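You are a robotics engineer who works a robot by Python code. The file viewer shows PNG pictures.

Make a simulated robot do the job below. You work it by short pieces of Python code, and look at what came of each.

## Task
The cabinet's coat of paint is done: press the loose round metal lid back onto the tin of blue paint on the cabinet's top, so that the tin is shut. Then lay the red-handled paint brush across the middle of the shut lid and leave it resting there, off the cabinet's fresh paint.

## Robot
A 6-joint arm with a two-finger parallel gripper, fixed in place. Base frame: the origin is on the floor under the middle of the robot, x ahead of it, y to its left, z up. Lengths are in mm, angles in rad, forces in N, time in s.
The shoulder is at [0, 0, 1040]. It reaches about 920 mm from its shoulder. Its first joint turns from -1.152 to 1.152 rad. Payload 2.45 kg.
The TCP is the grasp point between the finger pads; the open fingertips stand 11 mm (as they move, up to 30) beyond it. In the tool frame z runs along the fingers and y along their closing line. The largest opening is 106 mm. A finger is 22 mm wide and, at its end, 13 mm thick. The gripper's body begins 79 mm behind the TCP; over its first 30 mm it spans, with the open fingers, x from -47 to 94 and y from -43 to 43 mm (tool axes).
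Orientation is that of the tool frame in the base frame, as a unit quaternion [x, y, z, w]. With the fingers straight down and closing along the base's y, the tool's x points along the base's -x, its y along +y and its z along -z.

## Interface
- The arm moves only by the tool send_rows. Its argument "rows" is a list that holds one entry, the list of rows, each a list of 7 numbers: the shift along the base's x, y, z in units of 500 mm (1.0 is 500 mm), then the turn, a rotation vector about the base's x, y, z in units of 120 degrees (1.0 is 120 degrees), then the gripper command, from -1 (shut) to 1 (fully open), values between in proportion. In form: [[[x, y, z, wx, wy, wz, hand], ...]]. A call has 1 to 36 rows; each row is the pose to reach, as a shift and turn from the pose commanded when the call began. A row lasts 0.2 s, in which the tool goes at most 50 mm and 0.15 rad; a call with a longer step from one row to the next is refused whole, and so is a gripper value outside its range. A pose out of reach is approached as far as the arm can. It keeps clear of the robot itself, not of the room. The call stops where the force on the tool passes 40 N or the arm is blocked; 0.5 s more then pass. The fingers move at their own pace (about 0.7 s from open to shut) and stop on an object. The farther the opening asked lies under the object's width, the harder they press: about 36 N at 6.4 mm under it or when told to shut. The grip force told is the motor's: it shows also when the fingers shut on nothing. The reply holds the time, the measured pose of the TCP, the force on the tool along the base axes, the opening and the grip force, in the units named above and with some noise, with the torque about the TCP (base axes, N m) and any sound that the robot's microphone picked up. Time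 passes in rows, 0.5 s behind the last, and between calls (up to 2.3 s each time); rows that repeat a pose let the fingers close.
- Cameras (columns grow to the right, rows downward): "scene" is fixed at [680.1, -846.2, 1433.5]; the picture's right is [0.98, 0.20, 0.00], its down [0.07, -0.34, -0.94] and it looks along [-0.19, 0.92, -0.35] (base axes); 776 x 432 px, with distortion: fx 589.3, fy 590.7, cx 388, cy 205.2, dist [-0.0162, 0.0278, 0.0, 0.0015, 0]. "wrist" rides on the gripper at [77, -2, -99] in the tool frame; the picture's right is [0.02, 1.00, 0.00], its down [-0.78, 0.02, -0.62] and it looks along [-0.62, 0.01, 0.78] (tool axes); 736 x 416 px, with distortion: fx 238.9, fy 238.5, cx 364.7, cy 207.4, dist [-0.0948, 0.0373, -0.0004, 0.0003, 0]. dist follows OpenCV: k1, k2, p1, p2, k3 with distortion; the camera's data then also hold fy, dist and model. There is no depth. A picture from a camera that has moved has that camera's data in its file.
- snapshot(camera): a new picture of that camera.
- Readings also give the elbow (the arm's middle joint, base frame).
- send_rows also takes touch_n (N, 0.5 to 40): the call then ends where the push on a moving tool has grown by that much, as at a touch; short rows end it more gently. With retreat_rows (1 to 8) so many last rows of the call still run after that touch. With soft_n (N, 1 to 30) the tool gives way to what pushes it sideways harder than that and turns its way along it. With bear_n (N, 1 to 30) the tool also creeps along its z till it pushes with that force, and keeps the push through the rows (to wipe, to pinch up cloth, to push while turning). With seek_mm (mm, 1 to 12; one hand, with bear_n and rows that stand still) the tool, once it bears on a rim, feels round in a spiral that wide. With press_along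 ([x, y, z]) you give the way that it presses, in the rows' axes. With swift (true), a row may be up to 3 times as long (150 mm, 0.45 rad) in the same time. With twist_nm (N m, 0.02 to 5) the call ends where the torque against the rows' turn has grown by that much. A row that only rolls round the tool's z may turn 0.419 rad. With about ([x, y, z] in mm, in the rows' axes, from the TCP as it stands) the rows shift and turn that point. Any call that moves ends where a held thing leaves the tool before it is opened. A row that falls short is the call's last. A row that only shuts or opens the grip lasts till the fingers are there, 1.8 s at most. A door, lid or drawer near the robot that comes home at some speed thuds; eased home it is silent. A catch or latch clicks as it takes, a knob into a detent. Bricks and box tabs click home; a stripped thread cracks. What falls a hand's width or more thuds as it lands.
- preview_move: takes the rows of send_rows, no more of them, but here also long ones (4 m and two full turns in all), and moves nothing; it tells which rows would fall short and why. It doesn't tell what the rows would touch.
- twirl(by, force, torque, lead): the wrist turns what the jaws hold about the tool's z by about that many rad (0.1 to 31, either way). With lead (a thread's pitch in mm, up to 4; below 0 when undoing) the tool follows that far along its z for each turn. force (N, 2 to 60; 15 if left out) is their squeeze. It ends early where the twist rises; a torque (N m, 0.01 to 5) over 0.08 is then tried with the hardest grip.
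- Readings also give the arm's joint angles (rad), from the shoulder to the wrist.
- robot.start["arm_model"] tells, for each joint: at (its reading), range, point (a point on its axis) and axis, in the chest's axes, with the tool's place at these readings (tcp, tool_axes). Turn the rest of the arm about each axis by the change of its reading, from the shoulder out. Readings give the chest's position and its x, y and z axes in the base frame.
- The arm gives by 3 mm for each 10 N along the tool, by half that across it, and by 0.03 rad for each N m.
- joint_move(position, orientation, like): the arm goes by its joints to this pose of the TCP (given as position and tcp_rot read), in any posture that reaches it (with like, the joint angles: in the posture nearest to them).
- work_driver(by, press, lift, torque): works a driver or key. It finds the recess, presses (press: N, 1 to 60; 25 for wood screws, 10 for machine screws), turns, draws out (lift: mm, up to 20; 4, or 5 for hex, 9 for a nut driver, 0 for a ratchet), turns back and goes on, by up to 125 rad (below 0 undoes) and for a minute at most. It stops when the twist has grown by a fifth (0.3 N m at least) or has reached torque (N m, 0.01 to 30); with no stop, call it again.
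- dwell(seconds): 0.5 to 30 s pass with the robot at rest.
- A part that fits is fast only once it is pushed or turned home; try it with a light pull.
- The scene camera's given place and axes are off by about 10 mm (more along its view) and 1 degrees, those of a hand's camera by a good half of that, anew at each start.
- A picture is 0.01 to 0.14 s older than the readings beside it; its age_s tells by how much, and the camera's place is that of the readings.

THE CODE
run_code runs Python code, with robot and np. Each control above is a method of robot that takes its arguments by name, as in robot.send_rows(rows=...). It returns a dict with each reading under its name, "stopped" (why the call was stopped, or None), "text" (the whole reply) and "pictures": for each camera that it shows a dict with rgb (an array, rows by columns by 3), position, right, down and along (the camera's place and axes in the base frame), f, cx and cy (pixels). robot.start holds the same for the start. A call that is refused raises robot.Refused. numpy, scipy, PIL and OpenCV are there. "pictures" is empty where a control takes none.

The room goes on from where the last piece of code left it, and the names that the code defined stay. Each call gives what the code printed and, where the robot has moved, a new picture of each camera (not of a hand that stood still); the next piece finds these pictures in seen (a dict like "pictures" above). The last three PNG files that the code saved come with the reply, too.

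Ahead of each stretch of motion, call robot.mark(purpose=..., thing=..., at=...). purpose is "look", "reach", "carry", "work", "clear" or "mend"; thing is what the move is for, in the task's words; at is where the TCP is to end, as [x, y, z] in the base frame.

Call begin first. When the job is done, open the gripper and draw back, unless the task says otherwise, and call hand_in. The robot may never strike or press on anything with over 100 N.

Request:
begin()

```text
The code runs in /workdir/runs/start0.
t: 0.0
position: [340.9, 194.0, 1168.9]
tcp_rot: [0.0, 1.0, 0.001, 0.0]
force: [0.3, 1.4, 0.5]
wrist_torque: [0.03, -0.01, 0.01]
grip_width: 106.1
grip_force: 0.0
joint angles: [-0.515, 0.024, 0.0, 1.422, 0.0, 1.571, 0.515]
elbow: [10.7, 4.1, 1351.5]
chest position: [0.9, 0.7, 1039.1]
chest axes: [[1.0, 0.0, 0.0], [0.0, 1.0, 0.0], [0.0, 0.0, 1.0]]
at 0 s; pictures: scene, wrist
```

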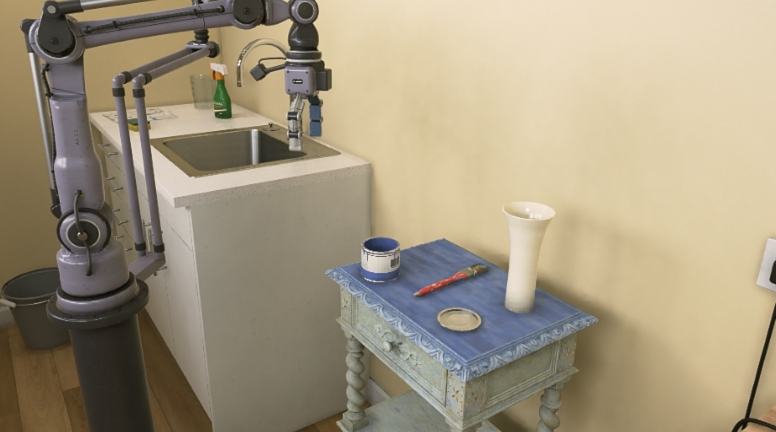

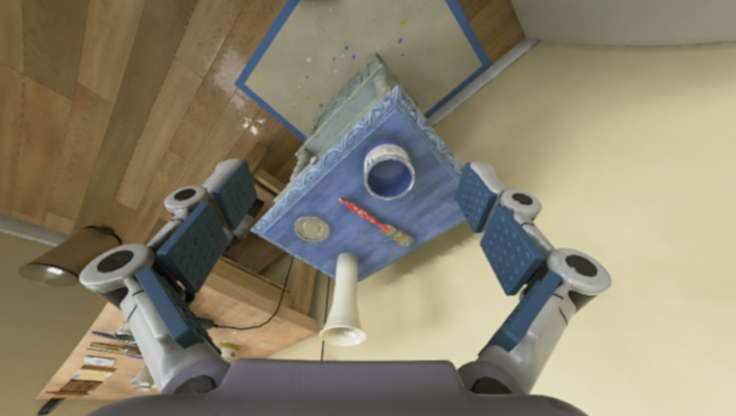

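```python
import cv2, pickle
from PIL import Image
s=robot.start
print({k:v for k,v in s.items() if k not in('pictures',)})
for c,p in s['pictures'].items():
    print(c,{k:v for k,v in p.items() if k!='rgb'})
def crop(p,box,sc,name):
    im=Image.fromarray(np.asarray(p['rgb']).astype(np.uint8)).crop(box)
    im=im.resize((im.width*sc,im.height*sc),Image.BICUBIC); im.save(name)
S0=s['pictures']['scene'];W0=s['pictures']['wrist']
crop(S0,(320,190,610,390),5,'a.png')
crop(W0,(240,70,490,360),4,'b.png')
```

```text
{'stopped': None, 'text': 't: 0.0\nposition: [340.9, 194.0, 1168.9]\ntcp_rot: [0.0, 1.0, 0.001, 0.0]\nforce: [0.3, 1.4, 0.5]\nwrist_torque: [0.03, -0.01, 0.01]\ngrip_width: 106.1\ngrip_force: 0.0\njoint angles: [-0.515, 0.024, 0.0, 1.422, 0.0, 1.571, 0.515]\nelbow: [10.7, 4.1, 1351.5]\nchest position: [0.9, 0.7, 1039.1]\nchest axes: [[1.0, 0.0, 0.0], [0.0, 1.0, 0.0], [0.0, 0.0, 1.0]]', 't': 0.0, 'position': [340.9, 194.0, 1168.9], 'tcp_rot': [0.0, 1.0, 0.001, 0.0], 'force': [0.3, 1.4, 0.5], 'wrist_torque': [0.03, -0.01, 0.01], 'grip_width': 106.1, 'grip_force': 0.0, 'joint angles': [-0.515, 0.024, 0.0, 1.422, 0.0, 1.571, 0.515], 'elbow': [10.7, 4.1, 1351.5], 'chest position': [0.9, 0.7, 1039.1], 'chest axes': [[1.0, 0.0, 0.0], [0.0, 1.0, 0.0], [0.0, 0.0, 1.0]], 'arm_model': {'at': [-0.51522, 0.02496, 0.0, 1.42192, -0.00017, 1.57062, 0.51522], 'range': [[-1.11701, 1.11701], [-0.90757, 1.46608], [0.0, 0.0], [0.48869, 2.9147], [-2.86234, 2.86234], [-2.00713, 2.00713], [-3.00197, 3.00197]], 'point': [[0.0, 0.0, -115.0], [0.0, 0.0, 0.0], [2.0, 1.1, 93.6], [6.8, 3.8, 311.9], [254.6, 144.2, 354.6], [341.6, 193.5, 354.6], [341.6, 193.5, 290.6]], 'axis': [[0.0, 0.0, -1.0], [0.0, 0.0, 0.0], [0.0, 0.0, 0.0], [0.0, 0.0, 0.0], [0.8702, 0.4928, 0.0], [-0.4928, 0.8701, -0.0001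], [0.0002, 0.0, -1.0]], 'slides': [False, False, False, False, False, False, False], 'tcp': [341.6, 193.5, 128.6], 'tool_axes': [[-1.0, 0.0, -0.0002], [0.0, 1.0, 0.0], [0.0002, 0.0, -1.0]]}}
scene {'position': array([ 680.1, -846.2, 1433.5]), 'right': array([0.9799, 0.1997, 0.    ]), 'down': array([ 0.0701, -0.3439, -0.9364]), 'along': array([-0.187 ,  0.9175, -0.351 ]), 'f': 589.3, 'cx': 388.0, 'cy': 205.2, 'fy': 590.7, 'dist': array([-0.0162,  0.0278,  0.    ,  0.0015,  0.    ]), 'model': 'radial', 'age_s': 0.099}
wrist {'position': array([ 264.3,  191.6, 1267.7]), 'right': array([-0.0215,  0.9998,  0.0013]), 'down': array([0.7829, 0.0161, 0.622 ]), 'along': array([ 0.6218,  0.0143, -0.7831]), 'f': 238.9, 'cx': 364.7, 'cy': 207.4, 'fy': 238.5, 'dist': array([-0.0948,  0.0373, -0.0004,  0.0003,  0.    ]), 'model': 'radial', 'age_s': 0.03}
at 0 s; pictures: a.png, b.png
```

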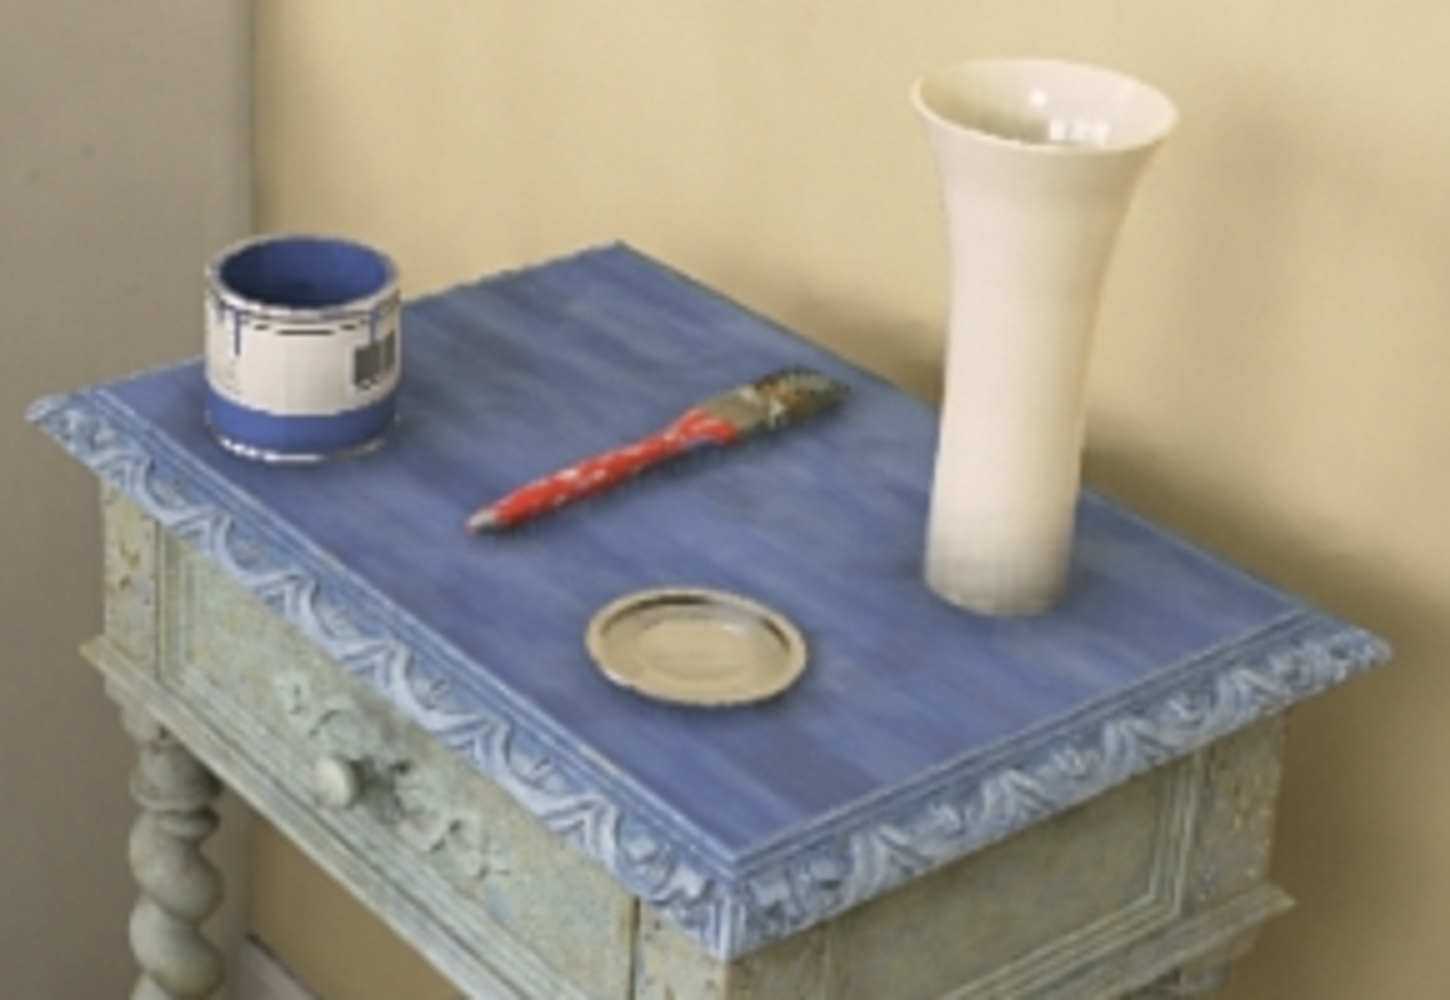

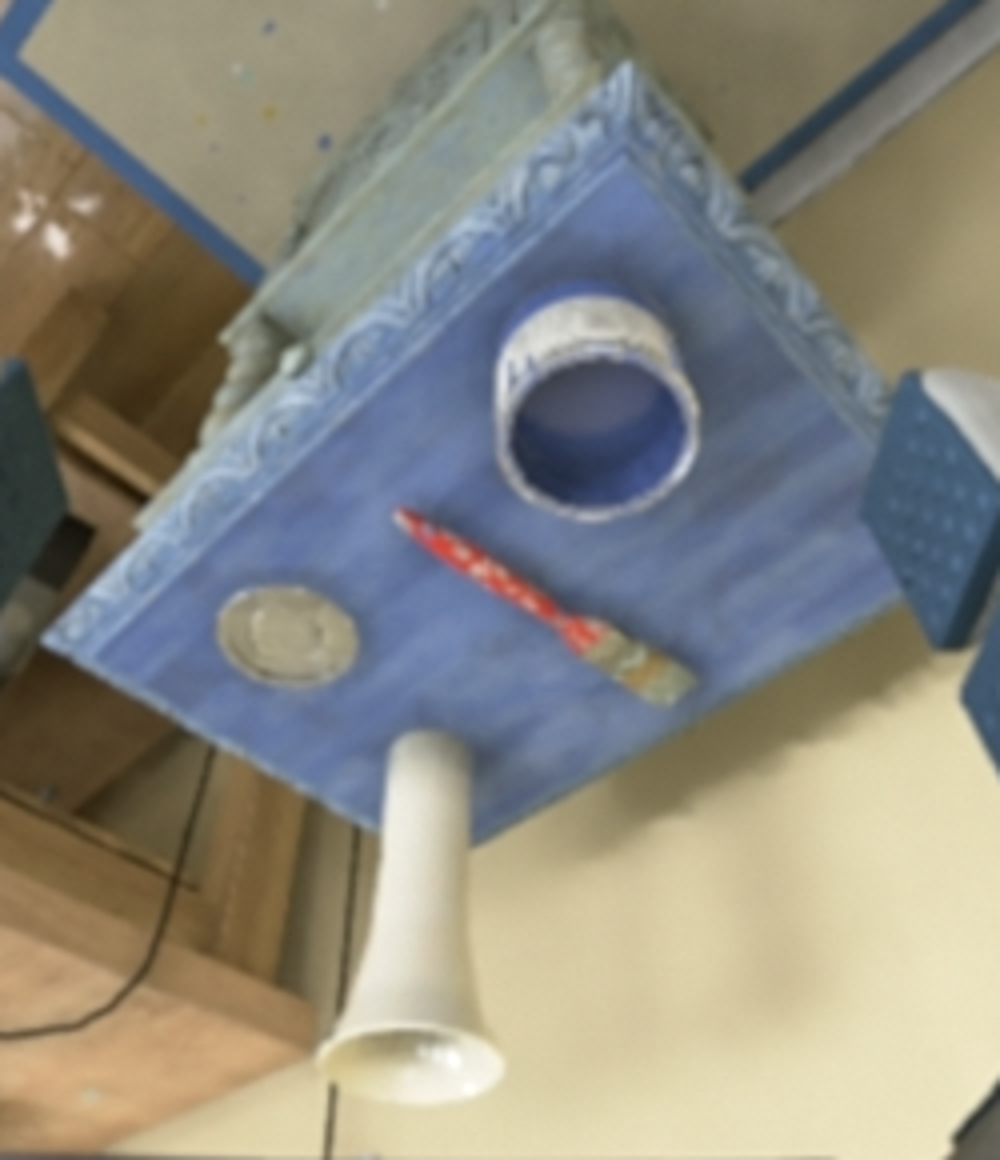

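```python
from scipy.spatial.transform import Rotation as Rot
from scipy.optimize import least_squares
np.set_printoptions(precision=2,suppress=True,linewidth=150)
def K(p): return np.array([[p['f'],0,p['cx']],[0,p.get('fy',p['f']),p['cy']],[0,0,1.]])
def Rc(p): return np.array([p['right'],p['down'],p['along']]).T
def ray(p,uv):
    uv=np.asarray(uv,float).reshape(-1,1,2)
    n=cv2.undistortPointsIter(uv,K(p),np.asarray(p['dist'],float),None,None,(3,100,1e-9)).reshape(-1,2)
    d=np.c_[n,np.ones(len(n))]@Rc(p).T
    d/=np.linalg.norm(d,axis=1)[:,None]
    return d if len(d)>1 else d[0]
def proj(p,X):
    X=np.asarray(X,float).reshape(-1,3)
    c=(X-p['position'])@Rc(p)
    return cv2.projectPoints(c,np.zeros(3),np.zeros(3),K(p),np.asarray(p['dist'],float))[0].reshape(-1,2)
def tri(obs):
    A=np.zeros((3,3));b=np.zeros(3)
    for p,uv in obs:
        d=ray(p,uv);M=np.eye(3)-np.outer(d,d);A+=M;b+=M@p['position']
    X=np.linalg.solve(A,b)
    return X,[np.linalg.norm(np.cross(X-p['position'],ray(p,uv))).round(1) for p,uv in obs]
def onz(p,uv,z):
    d=ray(p,uv); 
    if d.ndim==1: return p['position']+d*(z-p['position'][2])/d[2]
    return p['position']+d*((z-p['position'][2])/d[:,2])[:,None]
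sa=lambda x,y:(320+(x+.5)/5-.5,190+(y+.5)/5-.5)
wb=lambda x,y:(240+(x+.5)/4-.5,70+(y+.5)/4-.5)
pairs={'lid':((696,646),(288,637)),'tin':((303,274),(598,432)),'brush_end':((468,525),(396,514)),'brush_tip':((825,378),(686,693)),'vase_top':((1045,105),(412,1063)),'corner_near':((735,862),(92,660)),'corner_left':((98,387),(625,150)),'cornerleft_out':((26,412),(629,62)),'cornernear_out':((728,958),(45,640))}
for k,(a,b) in pairs.items(): print(k,*tri([(S0,sa(*a)),(W0,wb(*b))]))
print(proj(S0,[340.9,194,1168.9]))
crop(S0,(240,30,350,170),8,'a.png')
```

```text
lid [627.12  78.69 878.84] [np.float64(8.1), np.float64(8.1)]
tin [452.18 230.71 941.24] [np.float64(9.3), np.float64(9.3)]
brush_end [535.93 142.71 883.16] [np.float64(9.8), np.float64(9.8)]
brush_tip [661.72 304.3  881.84] [np.float64(10.0), np.float64(10.0)]
vase_top [ 732.12  157.43 1065.3 ] [np.float64(7.0), np.float64(7.0)]
corner_near [651.61 -40.82 874.54] [np.float64(9.3), np.float64(9.3)]
corner_left [361.89 239.86 874.45] [np.float64(9.5), np.float64(9.5)]
cornerleft_out [330.83 239.84 859.18] [np.float64(10.7), np.float64(10.7)]
cornernear_out [651.6  -73.64 860.77] [np.float64(7.8), np.float64(7.8)]
[[321.94 134.13]]
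at 0 s; pictures: a.png
```

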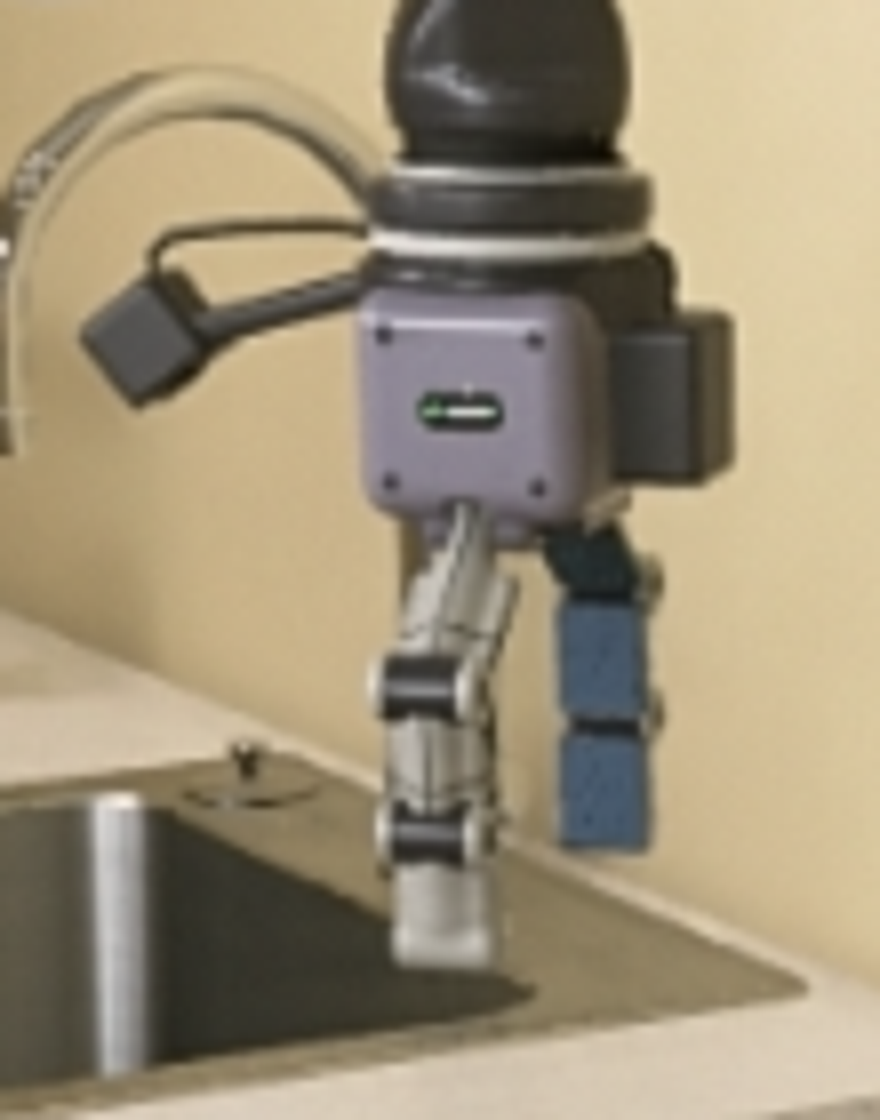

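```python
def avg(cam,n=6):
    ims=[];pos=[];rs=[]
    for i in range(n):
        r=robot.snapshot(camera=cam);p=r['pictures'][cam];ims.append(np.asarray(p['rgb'],float));rs.append(r)
    p=dict(p);p['rgb']=np.mean(ims,0)
    for k in('position','right','down','along'): p[k]=np.mean([r['pictures'][cam][k] for r in rs],0)
    if 'position' in r:
        p['tcp']=np.mean([r['position'] for r in rs],0);p['rot']=Rot.from_quat([r['tcp_rot'] for r in rs]).mean();p['w']=np.mean([r['grip_width'] for r in rs])
    p['rs']=[{k:v for k,v in r.items() if k!='pictures'} for r in rs]
    return p
W0=avg('wrist');S0=avg('scene')
print(W0['rs'][0]);print(W0['rs'][-1])
print(W0['position'],W0['right'],W0['down'],W0['along'])
crop(W0,(140,140,280,310),7,'a.png');crop(W0,(440,140,580,310),7,'b.png')
for x in(-11,11):
  for y in(-53,53):
    print(x,y,proj(W0,[340.9-x,194+y,1168.9-11]),proj(S0,[340.9-x,194+y,1168.9-11]))
crop(S0,(350,225,500,345),9,'c.png')
```

```text
{'stopped': None, 'text': 'taken', 'taken': ''}
{'stopped': None, 'text': 'taken', 'taken': ''}
[ 264.3  191.6 1267.7] [-0.02  1.    0.  ] [0.78 0.02 0.62] [ 0.62  0.01 -0.78]
-11 -53 [[275.91 206.5 ]] [[319.13 147.26]]
-11 53 [[453.83 209.35]] [[335.63 133.57]]
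11 -53 [[267.56 174.36]] [[307.52 146.63]]
11 53 [[463.86 177.88]] [[324.93 133.05]]
at 0 s; pictures: a.png, b.png, c.png
```

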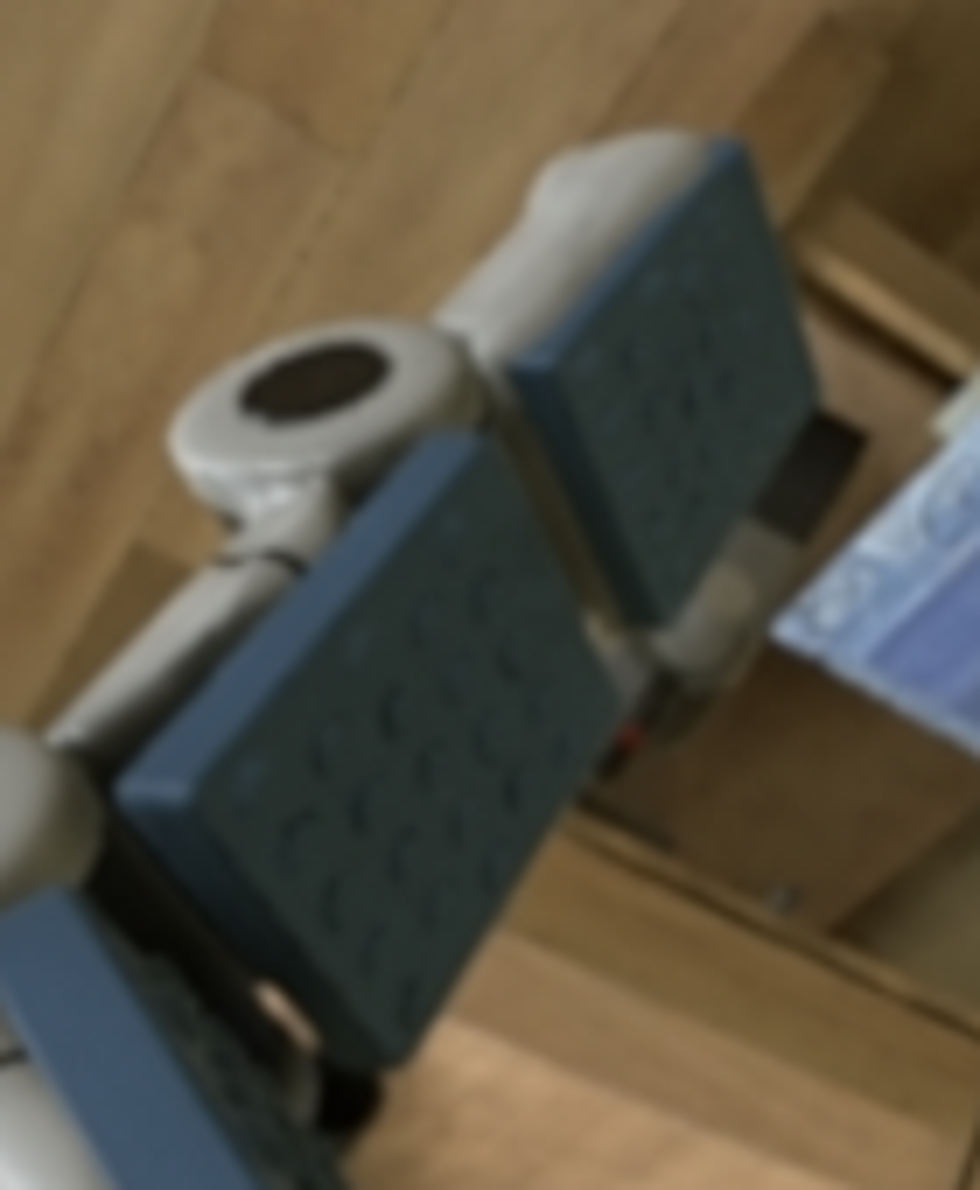

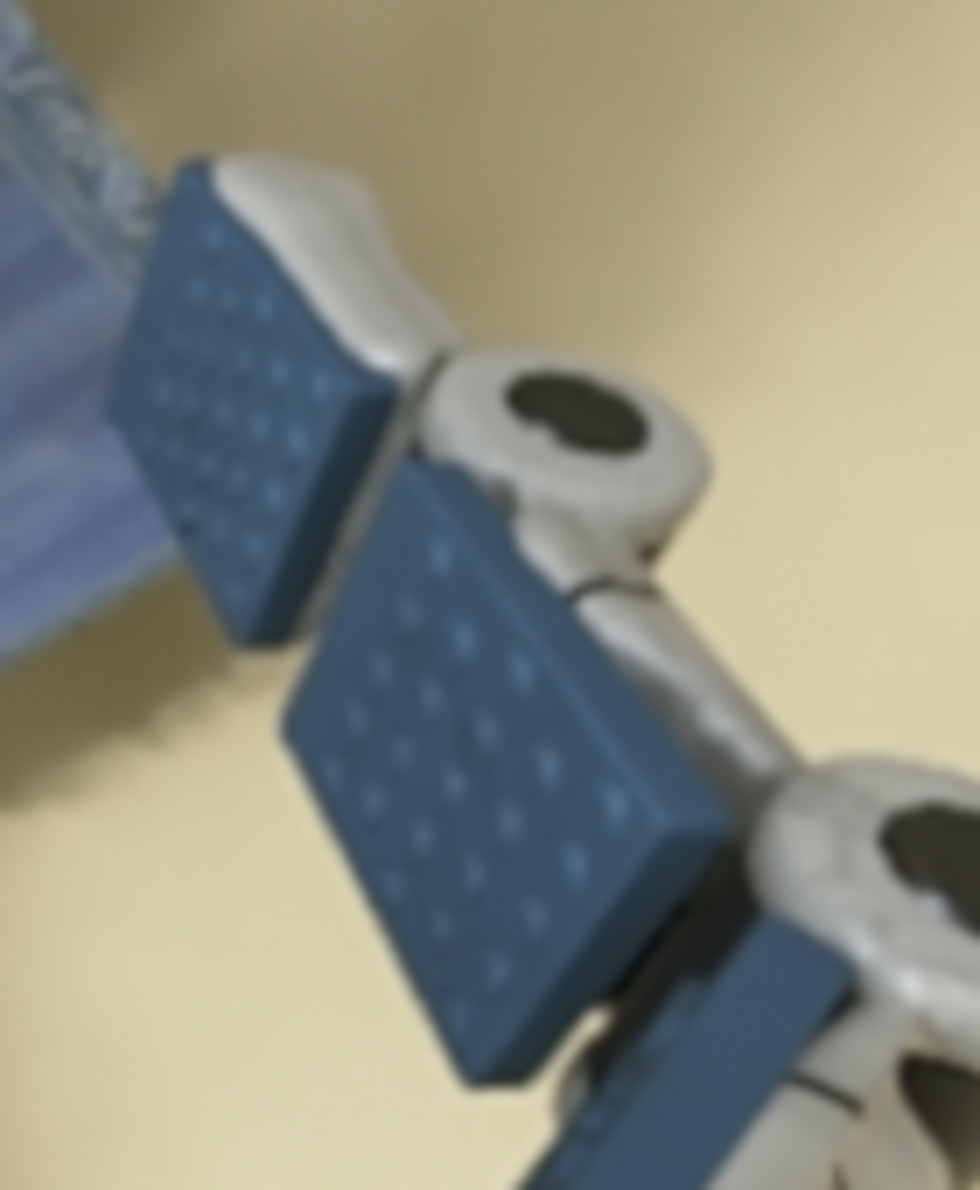

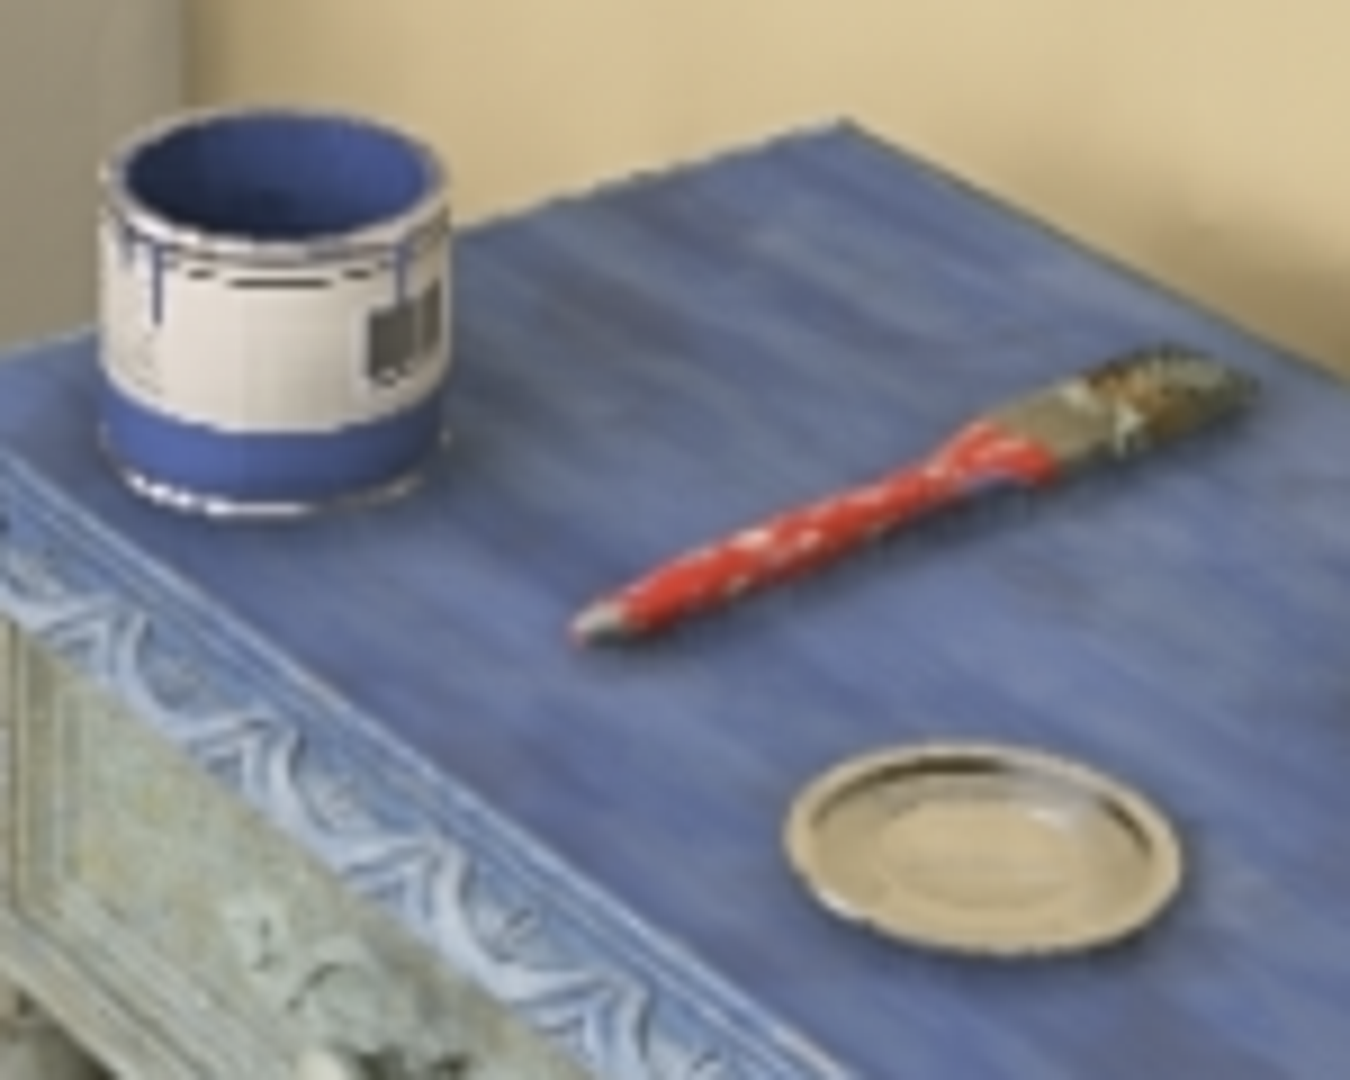

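```python
Rdown=Rot.from_quat([0,1,0,0])
def Ry(deg): return Rot.from_euler('z',deg,degrees=True)*Rdown
cmd={'p':np.array([341.4,193.7,1168.7]),'R':Rdown,'g':1.0}
log=[]
def gw(w): return float(np.clip(w/53.-1,-1,1))
def mkrows(pts,R=None,g=None,v=150,hold=0,n=None):
    from scipy.interpolate import PchipInterpolator
    P=np.vstack([cmd['p']]+[np.asarray(q,float) for q in pts])
    R=cmd['R'] if R is None else R; g=cmd['g'] if g is None else g
    d=np.r_[0,np.cumsum(np.linalg.norm(np.diff(P,axis=0),axis=1)+1e-6)]
    f=PchipInterpolator(d/d[-1],P)
    rv=(R*cmd['R'].inv()).as_rotvec()
    if n is None: n=int(max(2,np.ceil(1.5*d[-1]/(v*.2)),np.ceil(1.5*np.linalg.norm(rv)/.13)))
    rows=[]
    for i in range(1,n+1):
        t=i/n;u=t*t*(3-2*t)
        rows.append([*((f(u)-cmd['p'])/500),*(rv*u/np.radians(120)),cmd['g']+(g-cmd['g'])*u])
    rows+=[rows[-1]]*hold
    return [[float(x) for x in r] for r in rows],P[-1],R,g
def go(pts,R=None,g=None,v=150,hold=0,n=None,**kw):
    rows,p,R,g=mkrows(pts,R,g,v,hold,n)
    r=robot.send_rows(rows=[rows],**kw)
    if r['stopped'] is None: cmd.update(p=p,R=R,g=g)
    else: cmd.update(p=np.array(r['position']),R=R,g=g)
    log.append((dict(cmd),{k:v for k,v in r.items() if k!='pictures'}))
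    print(r['text']);return r
views=[dict(W=W0,S=S0,p=np.array(s['position']),R=Rot.from_quat(s['tcp_rot']),w=106.1,cmd=dict(cmd))]
def grab(r):
    v=dict(W=avg('wrist',5),S=avg('scene',4),p=np.array(r['position']),R=Rot.from_quat(r['tcp_rot']),w=r['grip_width'],cmd=dict(cmd),W1=r['pictures'].get('wrist'))
    views.append(v);return v
print(robot.preview_move(rows=[mkrows([[440,160,1090],[560,105,1005],[620,80,950],[620,80,895]],Ry(45))[0]])['text'])
robot.mark(purpose='reach',thing='round metal lid',at=[620,80,900])
r=go([[450,152,1080]],Ry(18),v=200)
v=grab(r)
print(v['W']['position'],v['W1']['position'])
```

```text
every row is in reach
t: 1.6
position: [450.5, 151.2, 1079.5]
tcp_rot: [-0.16, 0.987, 0.0, -0.001]
force: [-0.6, 0.1, 0.3]
wrist_torque: [-0.02, 0.0, -0.02]
grip_width: 106.1
grip_force: 0.0
joint angles: [-0.323, 0.291, 0.0, 1.688, 0.0, 1.573, 0.003]
elbow: [83.3, 28.8, 1337.4]
joints allow a turn about the tool's z of: [2.967, -2.967]
chest position: [0.9, 0.7, 1039.1]
chest axes: [[1.0, 0.0, 0.0], [0.0, 1.0, 0.0], [0.0, 0.0, 1.0]]
Traceback (most recent call last):
  File "code4", line 36, in <module>
    print(v['W']['position'],v['W1']['position'])
                             ~~~~~~~^^^^^^^^^^^^
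TypeError: 'NoneType' object is not subscriptable
at 2 s; pictures: scene, wrist
```

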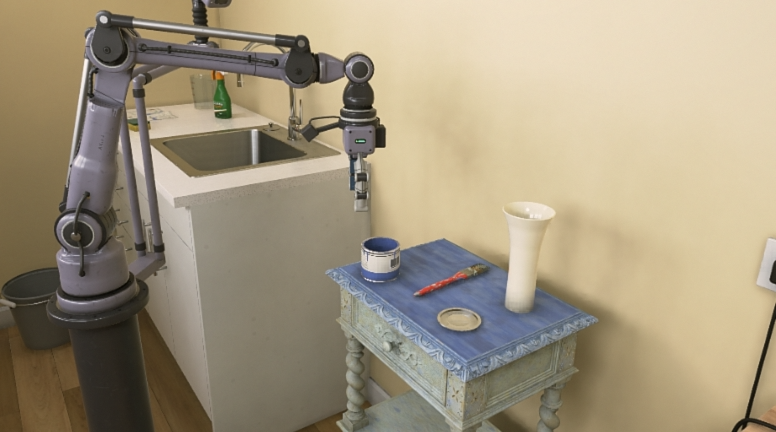

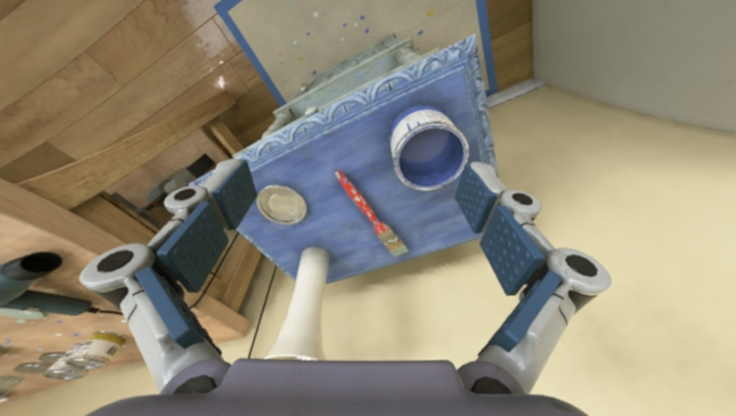

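```python
def camtool(v):
    W=v['W'];return v['R'].inv().apply(W['position']-v['p']),v['R'].inv().as_matrix()@Rc(W)
np.set_printoptions(precision=4)
for v in views: print(*camtool(v))
r=go([[555,106,1003]],Ry(36),v=200)
v=grab(r);print(*camtool(v))
crop(v['W'],(220,20,620,370),3,'a.png')
```

```text
[ 76.6     -2.2024 -98.8046] [[ 0.0215 -0.7829 -0.6218]
 [ 0.9998  0.0173  0.0127]
 [ 0.0007 -0.622   0.7831]]
[ 77.4502  -0.9109 -99.2476] [[ 0.0186 -0.7827 -0.6221]
 [ 0.9999  0.0149  0.0111]
 [ 0.0007 -0.6221  0.7829]]
t: 3.3
position: [556.0, 104.7, 1002.4]
tcp_rot: [-0.308, 0.951, -0.002, 0.001]
force: [-0.5, -0.2, -0.4]
wrist_torque: [-0.01, -0.02, 0.01]
grip_width: 106.1
grip_force: 0.1
joint angles: [-0.188, 0.628, 0.0, 1.798, -0.002, 1.567, -0.438]
elbow: [181.8, 33.9, 1290.7]
joints allow a turn about the tool's z of: [3.316, -2.443]
chest position: [0.9, 0.7, 1039.1]
chest axes: [[1.0, 0.0, 0.0], [0.0, 1.0, 0.0], [0.0, 0.0, 1.0]]
[ 77.2727  -0.0146 -98.0527] [[ 0.0223 -0.7821 -0.6229]
 [ 0.9998  0.0179  0.0135]
 [ 0.0007 -0.6231  0.7822]]
at 3 s; pictures: scene, wrist, a.png
```

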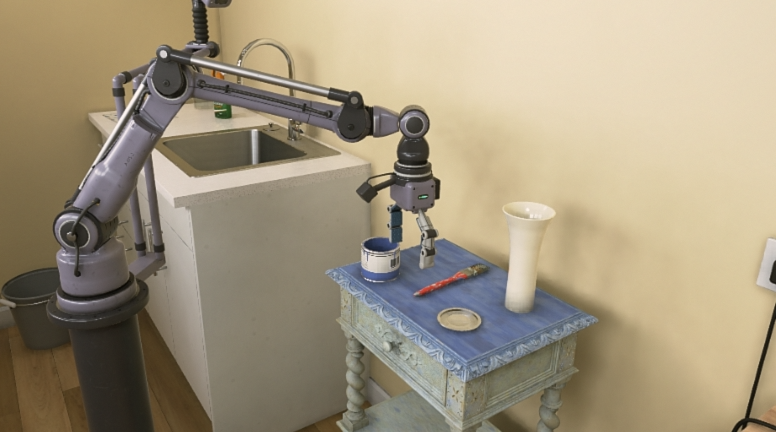

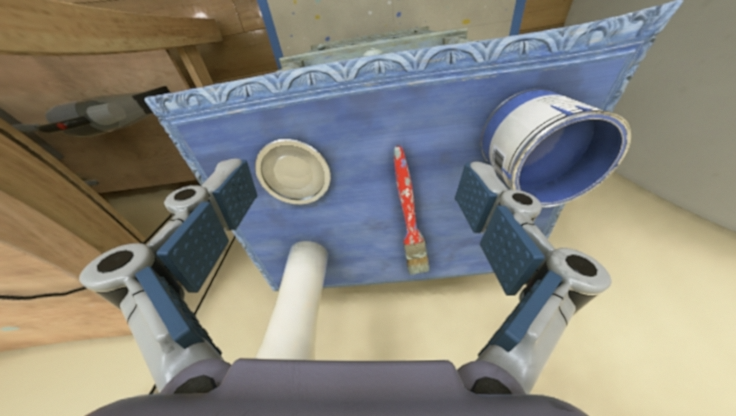

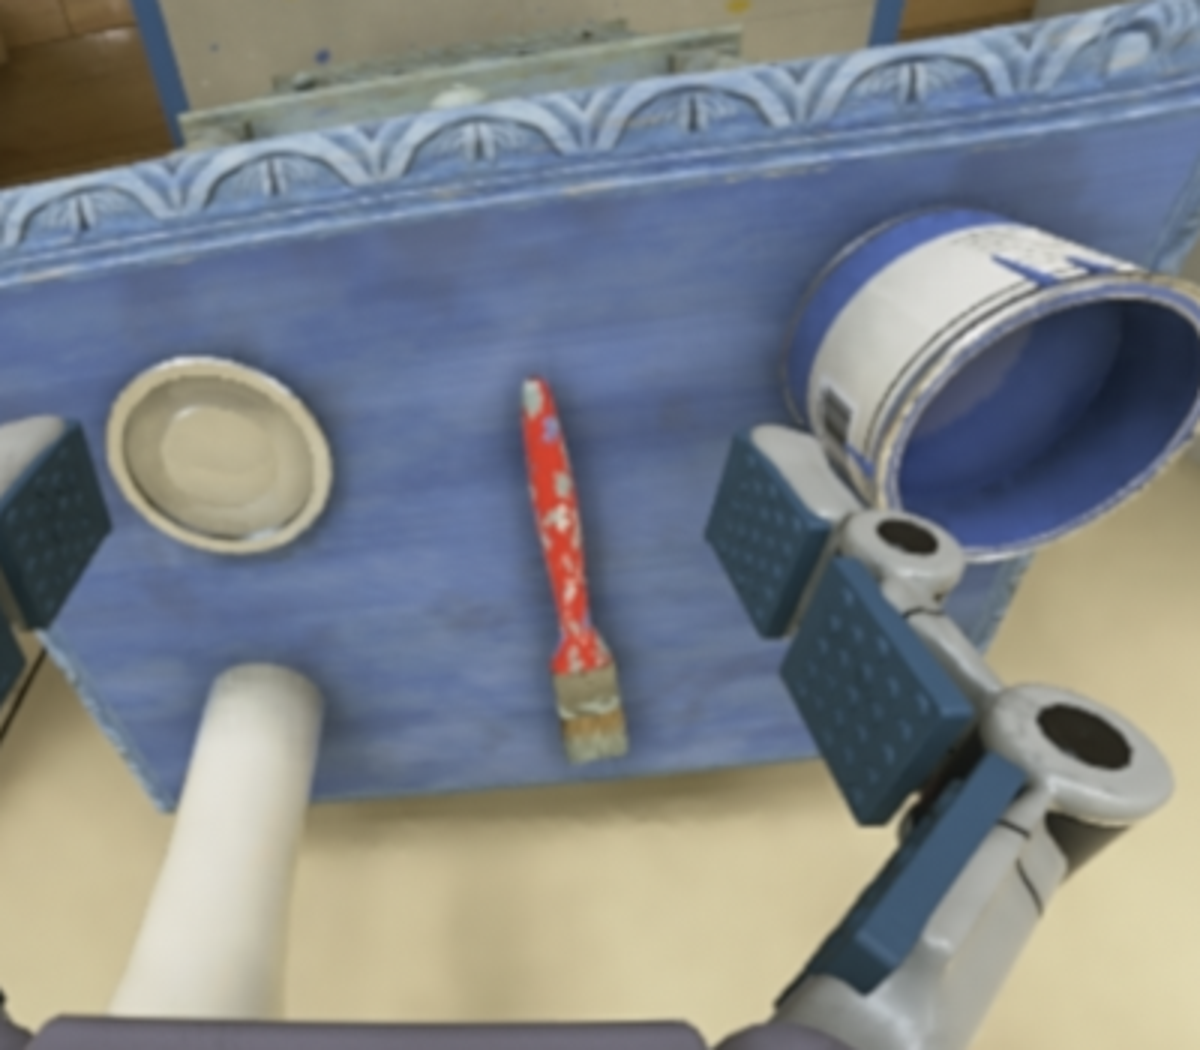

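```python
np.set_printoptions(precision=2)
from scipy.ndimage import map_coordinates,gaussian_filter,gaussian_filter1d
def adj(p,d):
    q=dict(p);R=Rc(p);U,_,Vt=np.linalg.svd(R);R=U@Vt
    q['position']=p['position']+R@d[:3];R2=R@Rot.from_rotvec(np.radians(d[3:6])).as_matrix()
    q['right'],q['down'],q['along']=R2.T;return q
def gray(p): return cv2.cvtColor(p['rgb'].astype(np.float32),cv2.COLOR_RGB2GRAY)
# gripper mask
gm=np.zeros((416,736),np.uint8)
cv2.fillPoly(gm,[np.array([(215,155),(250,153),(263,198),(235,245),(203,300),(230,355),(460,355),(500,300),(450,198),(463,157),(497,158),(545,195),(555,243),(618,258),(612,295),(560,385),(610,416),(70,416),(150,385),(75,290),(80,255),(150,235),(160,190)])],1)
gm=cv2.dilate(gm,np.ones((9,9),np.uint8))
def match(A,B,z,ncc=.85,hw=7,sr=9):
    # features in A ; B warped into A through plane z
    yy,xx=np.mgrid[:416,:736];uv=np.c_[xx.ravel(),yy.ravel()]
    X=onz(A,uv,z);ok=((X-B['position'])@B['along']>20)&((X-A['position'])@A['along']>20)
    m=proj(B,X);m[~ok]=-100;m=m.reshape(416,736,2).astype(np.float32)
    ga=gray(A);gb=cv2.remap(gray(B),m[...,0],m[...,1],cv2.INTER_CUBIC)
    val=cv2.remap(1-gm,m[...,0],m[...,1],cv2.INTER_NEAREST)*(1-gm)
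    val=cv2.erode(val,np.ones((2*hw+3,2*hw+3),np.uint8),borderValue=0)
    pts=cv2.goodFeaturesToTrack(ga,400,.01,6,mask=val,blockSize=5)
    out=[]
    for x,y in pts.reshape(-1,2).astype(int):
        if min(x,y)<hw+sr or x>=736-hw-sr or y>=416-hw-sr: continue
        c=cv2.matchTemplate(gb[y-hw-sr:y+hw+sr+1,x-hw-sr:x+hw+sr+1],ga[y-hw:y+hw+1,x-hw:x+hw+1],cv2.TM_CCOEFF_NORMED)
        j,i=np.unravel_index(c.argmax(),c.shape)
        if c.max()<ncc or min(i,j)==0 or max(i,j)==2*sr: continue
        g=np.array([c[j,i+1]-c[j,i-1],c[j+1,i]-c[j-1,i]])/2
        h12=(c[j+1,i+1]+c[j-1,i-1]-c[j+1,i-1]-c[j-1,i+1])/4
        H=np.array([[c[j,i+1]+c[j,i-1]-2*c[j,i],h12],[h12,c[j+1,i]+c[j-1,i]-2*c[j,i]]])
        if np.linalg.eigvalsh(H).max()>-.03: continue
        o=-np.linalg.solve(H,g)
        if abs(o).max()>1: continue
        q=np.array([x+i-sr,y+j-sr])+o
        out.append(((x,y),proj(B,onz(A,q,z))[0]))
    return out
def allmatch(dw,prs,zs=(872,0)):
    M=[]
    for a,b in prs:
        for z in zs:
            o=match(adj(views[a]['W'],dw),adj(views[b]['W'],dw),z)
            if len(o)>1: M.append((a,b,z,np.array([k[0] for k in o],float),np.array([k[1] for k in o])))
            print(a,b,z,len(o))
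    return M
def epi(dw,M):
    res=[]
    for a,b,z,ua,ub in M:
        A=adj(views[a]['W'],dw);B=adj(views[b]['W'],dw)
        da=ray(A,ua);db=ray(B,ub);t=B['position']-A['position']
        n=np.cross(t,db);n/=np.linalg.norm(n,axis=1)[:,None]
        res.append((n*da).sum(1)*239)
    return np.concatenate(res)
dw=np.zeros(6)
for it in range(2):
    M=allmatch(dw,[(0,1),(1,2),(0,2)])
    f=least_squares(lambda d:np.r_[epi(d,M)/.3,d[:3]/6,d[3:]/.6],dw,loss='cauchy');dw=f.x
    print(dw,np.sqrt(np.diag(np.linalg.inv(f.jac.T@f.jac))),np.median(abs(epi(dw,M))),np.median(abs(epi(dw*0,M))))
```

```text
0 1 872 46
0 1 0 41
1 2 872 58
1 2 0 15
0 2 872 13
0 2 0 6
[ 0.15  1.25  1.21 -1.12 -0.    1.12] [3.32 4.14 5.33 0.09 0.32 0.35] 0.16640784976678283 0.6274601953876349
0 1 872 45
0 1 0 36
1 2 872 60
1 2 0 13
0 2 872 13
0 2 0 5
[-0.19  0.81  0.97 -1.13 -0.02  1.08] [3.36 4.03 5.2  0.09 0.32 0.36] 0.14748932926990316 0.5600224492244257
at 3 s; pictures: none, as the robot has not moved
```

```python
def circ(c,th): return np.c_[c[0]+c[3]*np.cos(th),c[1]+c[3]*np.sin(th),np.full(len(th),c[2])]
def overlay(p,box,sc,curves=(),pts=(),name=None):
    im=Image.fromarray(np.clip(p['rgb'],0,255).astype(np.uint8)).crop(box);im=np.array(im.resize((im.width*sc,im.height*sc),Image.BICUBIC))
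    T=lambda u:np.round((np.asarray(u)-box[:2]+.5)*sc-.5).astype(np.int32)
    for c in curves: cv2.polylines(im,[T(proj(p,c))],False,(255,0,0),1,cv2.LINE_AA)
    for q in pts:
        for u in T(q).reshape(-1,2): cv2.circle(im,(int(u[0]),int(u[1])),1,(0,255,0),-1)
    if name: Image.fromarray(im).save(name)
    return im
Ws=[adj(v['W'],dw) for v in views]
print('lid',tri([(Ws[0],wb(288,637)),(Ws[1],(281.5,204.5)),(Ws[2],(293,171))]))
print('brushend',tri([(Ws[0],wb(396,514)),(Ws[1],(337,172)),(Ws[2],(397.3,145.7))]))
print('tin',tri([(Ws[0],wb(598,432)),(Ws[1],(431,156.5))]))
print('vase',tri([(Ws[0],wb(428,732)),(Ws[1],(315,247.5)),(Ws[2],(309,241.3))]))
```

```text
lid (array([644.69,  78.4 , 882.55]), [np.float64(1.5), np.float64(0.4), np.float64(1.6)])
brushend (array([555.74, 146.75, 886.93]), [np.float64(0.7), np.float64(1.4), np.float64(0.9)])
tin (array([469.23, 235.42, 946.64]), [np.float64(0.4), np.float64(0.4)])
vase (array([757.65, 152.02, 859.1 ]), [np.float64(0.4), np.float64(0.4), np.float64(0.6)])
at 3 s; pictures: none, as the robot has not moved
```

```python
def edges(p,c,sign,rng=3,mask=None,ths=None,ch=(1,0,0),thr=6):
    th=np.linspace(0,2*np.pi,120,endpoint=False) if ths is None else ths
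    u=proj(p,circ(c,th));t=proj(p,circ(c,th+.01))-u;n=np.c_[t[:,1],-t[:,0]];n/=np.linalg.norm(n,axis=1)[:,None]
    n*=np.sign(((u-proj(p,c[:3]))*n).sum(1))[:,None]
    im=p['rgb']@np.array(ch,float);ss=np.arange(-rng-1,rng+1.01,.1)
    q=u[:,None]+n[:,None]*ss[None,:,None]
    pr=map_coordinates(im,[q[...,1],q[...,0]],order=3,mode='nearest')
    g=gaussian_filter1d(pr,4,axis=1,order=1)[:,10:-10]*10*sign;ss=ss[10:-10]
    out=[]
    for i in range(len(th)):
        k=g[i].argmax();x=u[i]+n[i]*ss[k]
        if k in(0,len(ss)-1) or g[i,k]<thr: continue
        if not(2<x[0]<im.shape[1]-3 and 2<x[1]<im.shape[0]-3): continue
        if mask is not None and mask[int(x[1]),int(x[0])]: continue
        out.append(x)
    return np.array(out).reshape(-1,2)
def cres(p,c,e):
    X=onz(p,e,c[2]);th=np.arctan2(X[:,1]-c[1],X[:,0]-c[0])
    u=proj(p,circ(c,th));t=proj(p,circ(c,th+.001))-u;n=np.c_[t[:,1],-t[:,0]];n/=np.linalg.norm(n,axis=1)[:,None]
    n*=np.sign(((u-proj(p,c[:3]))*n).sum(1))[:,None]
    return ((e-u)*n).sum(1)
def fitc(Ws,c,sign,rngs=(5,3,1.5),mask=gm,**kw):
    c=np.array(c,float)
    for rg in rngs:
        E=[edges(p,c,sign,rg,mask,**kw) for p in Ws]
        f=least_squares(lambda c:np.concatenate([cres(p,c,e) for p,e in zip(Ws,E) if len(e)>1]),c,loss='soft_l1',f_scale=.3);c=f.x
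    print(c,[(len(e),np.median(abs(cres(p,c,e))).round(2)) for p,e in zip(Ws,E) if len(e)>1])
    return c,E
lid,El=fitc(Ws,[646,78,882,41],-1)
tin,Ei=fitc(Ws,[470,235,947,37],1)
tino,Eo=fitc(Ws,[*tin[:3],42.5],-1,rngs=(2,1.5))
th=np.linspace(0,2*np.pi,100)
overlay(Ws[2],(470,70,650,220),7,[],[Ei[2],Eo[2]],'a.png')
overlay(Ws[2],(240,125,350,220),10,[],[El[2]],'b.png')
overlay(Ws[1],(375,95,485,205),9,[circ(tin,th),circ(tino,th)],[Ei[1],Eo[1]],'c.png');
```

```text
[646.39  78.34 883.9   40.22] [(120, np.float64(0.25)), (90, np.float64(0.12)), (97, np.float64(0.19))]
[471.52 235.76 947.73  35.11] [(119, np.float64(0.29)), (102, np.float64(0.16)), (89, np.float64(0.22))]
[471.77 235.78 947.71  40.98] [(95, np.float64(0.22)), (93, np.float64(0.3)), (45, np.float64(0.5))]
at 3 s; pictures: a.png, b.png, c.png
```

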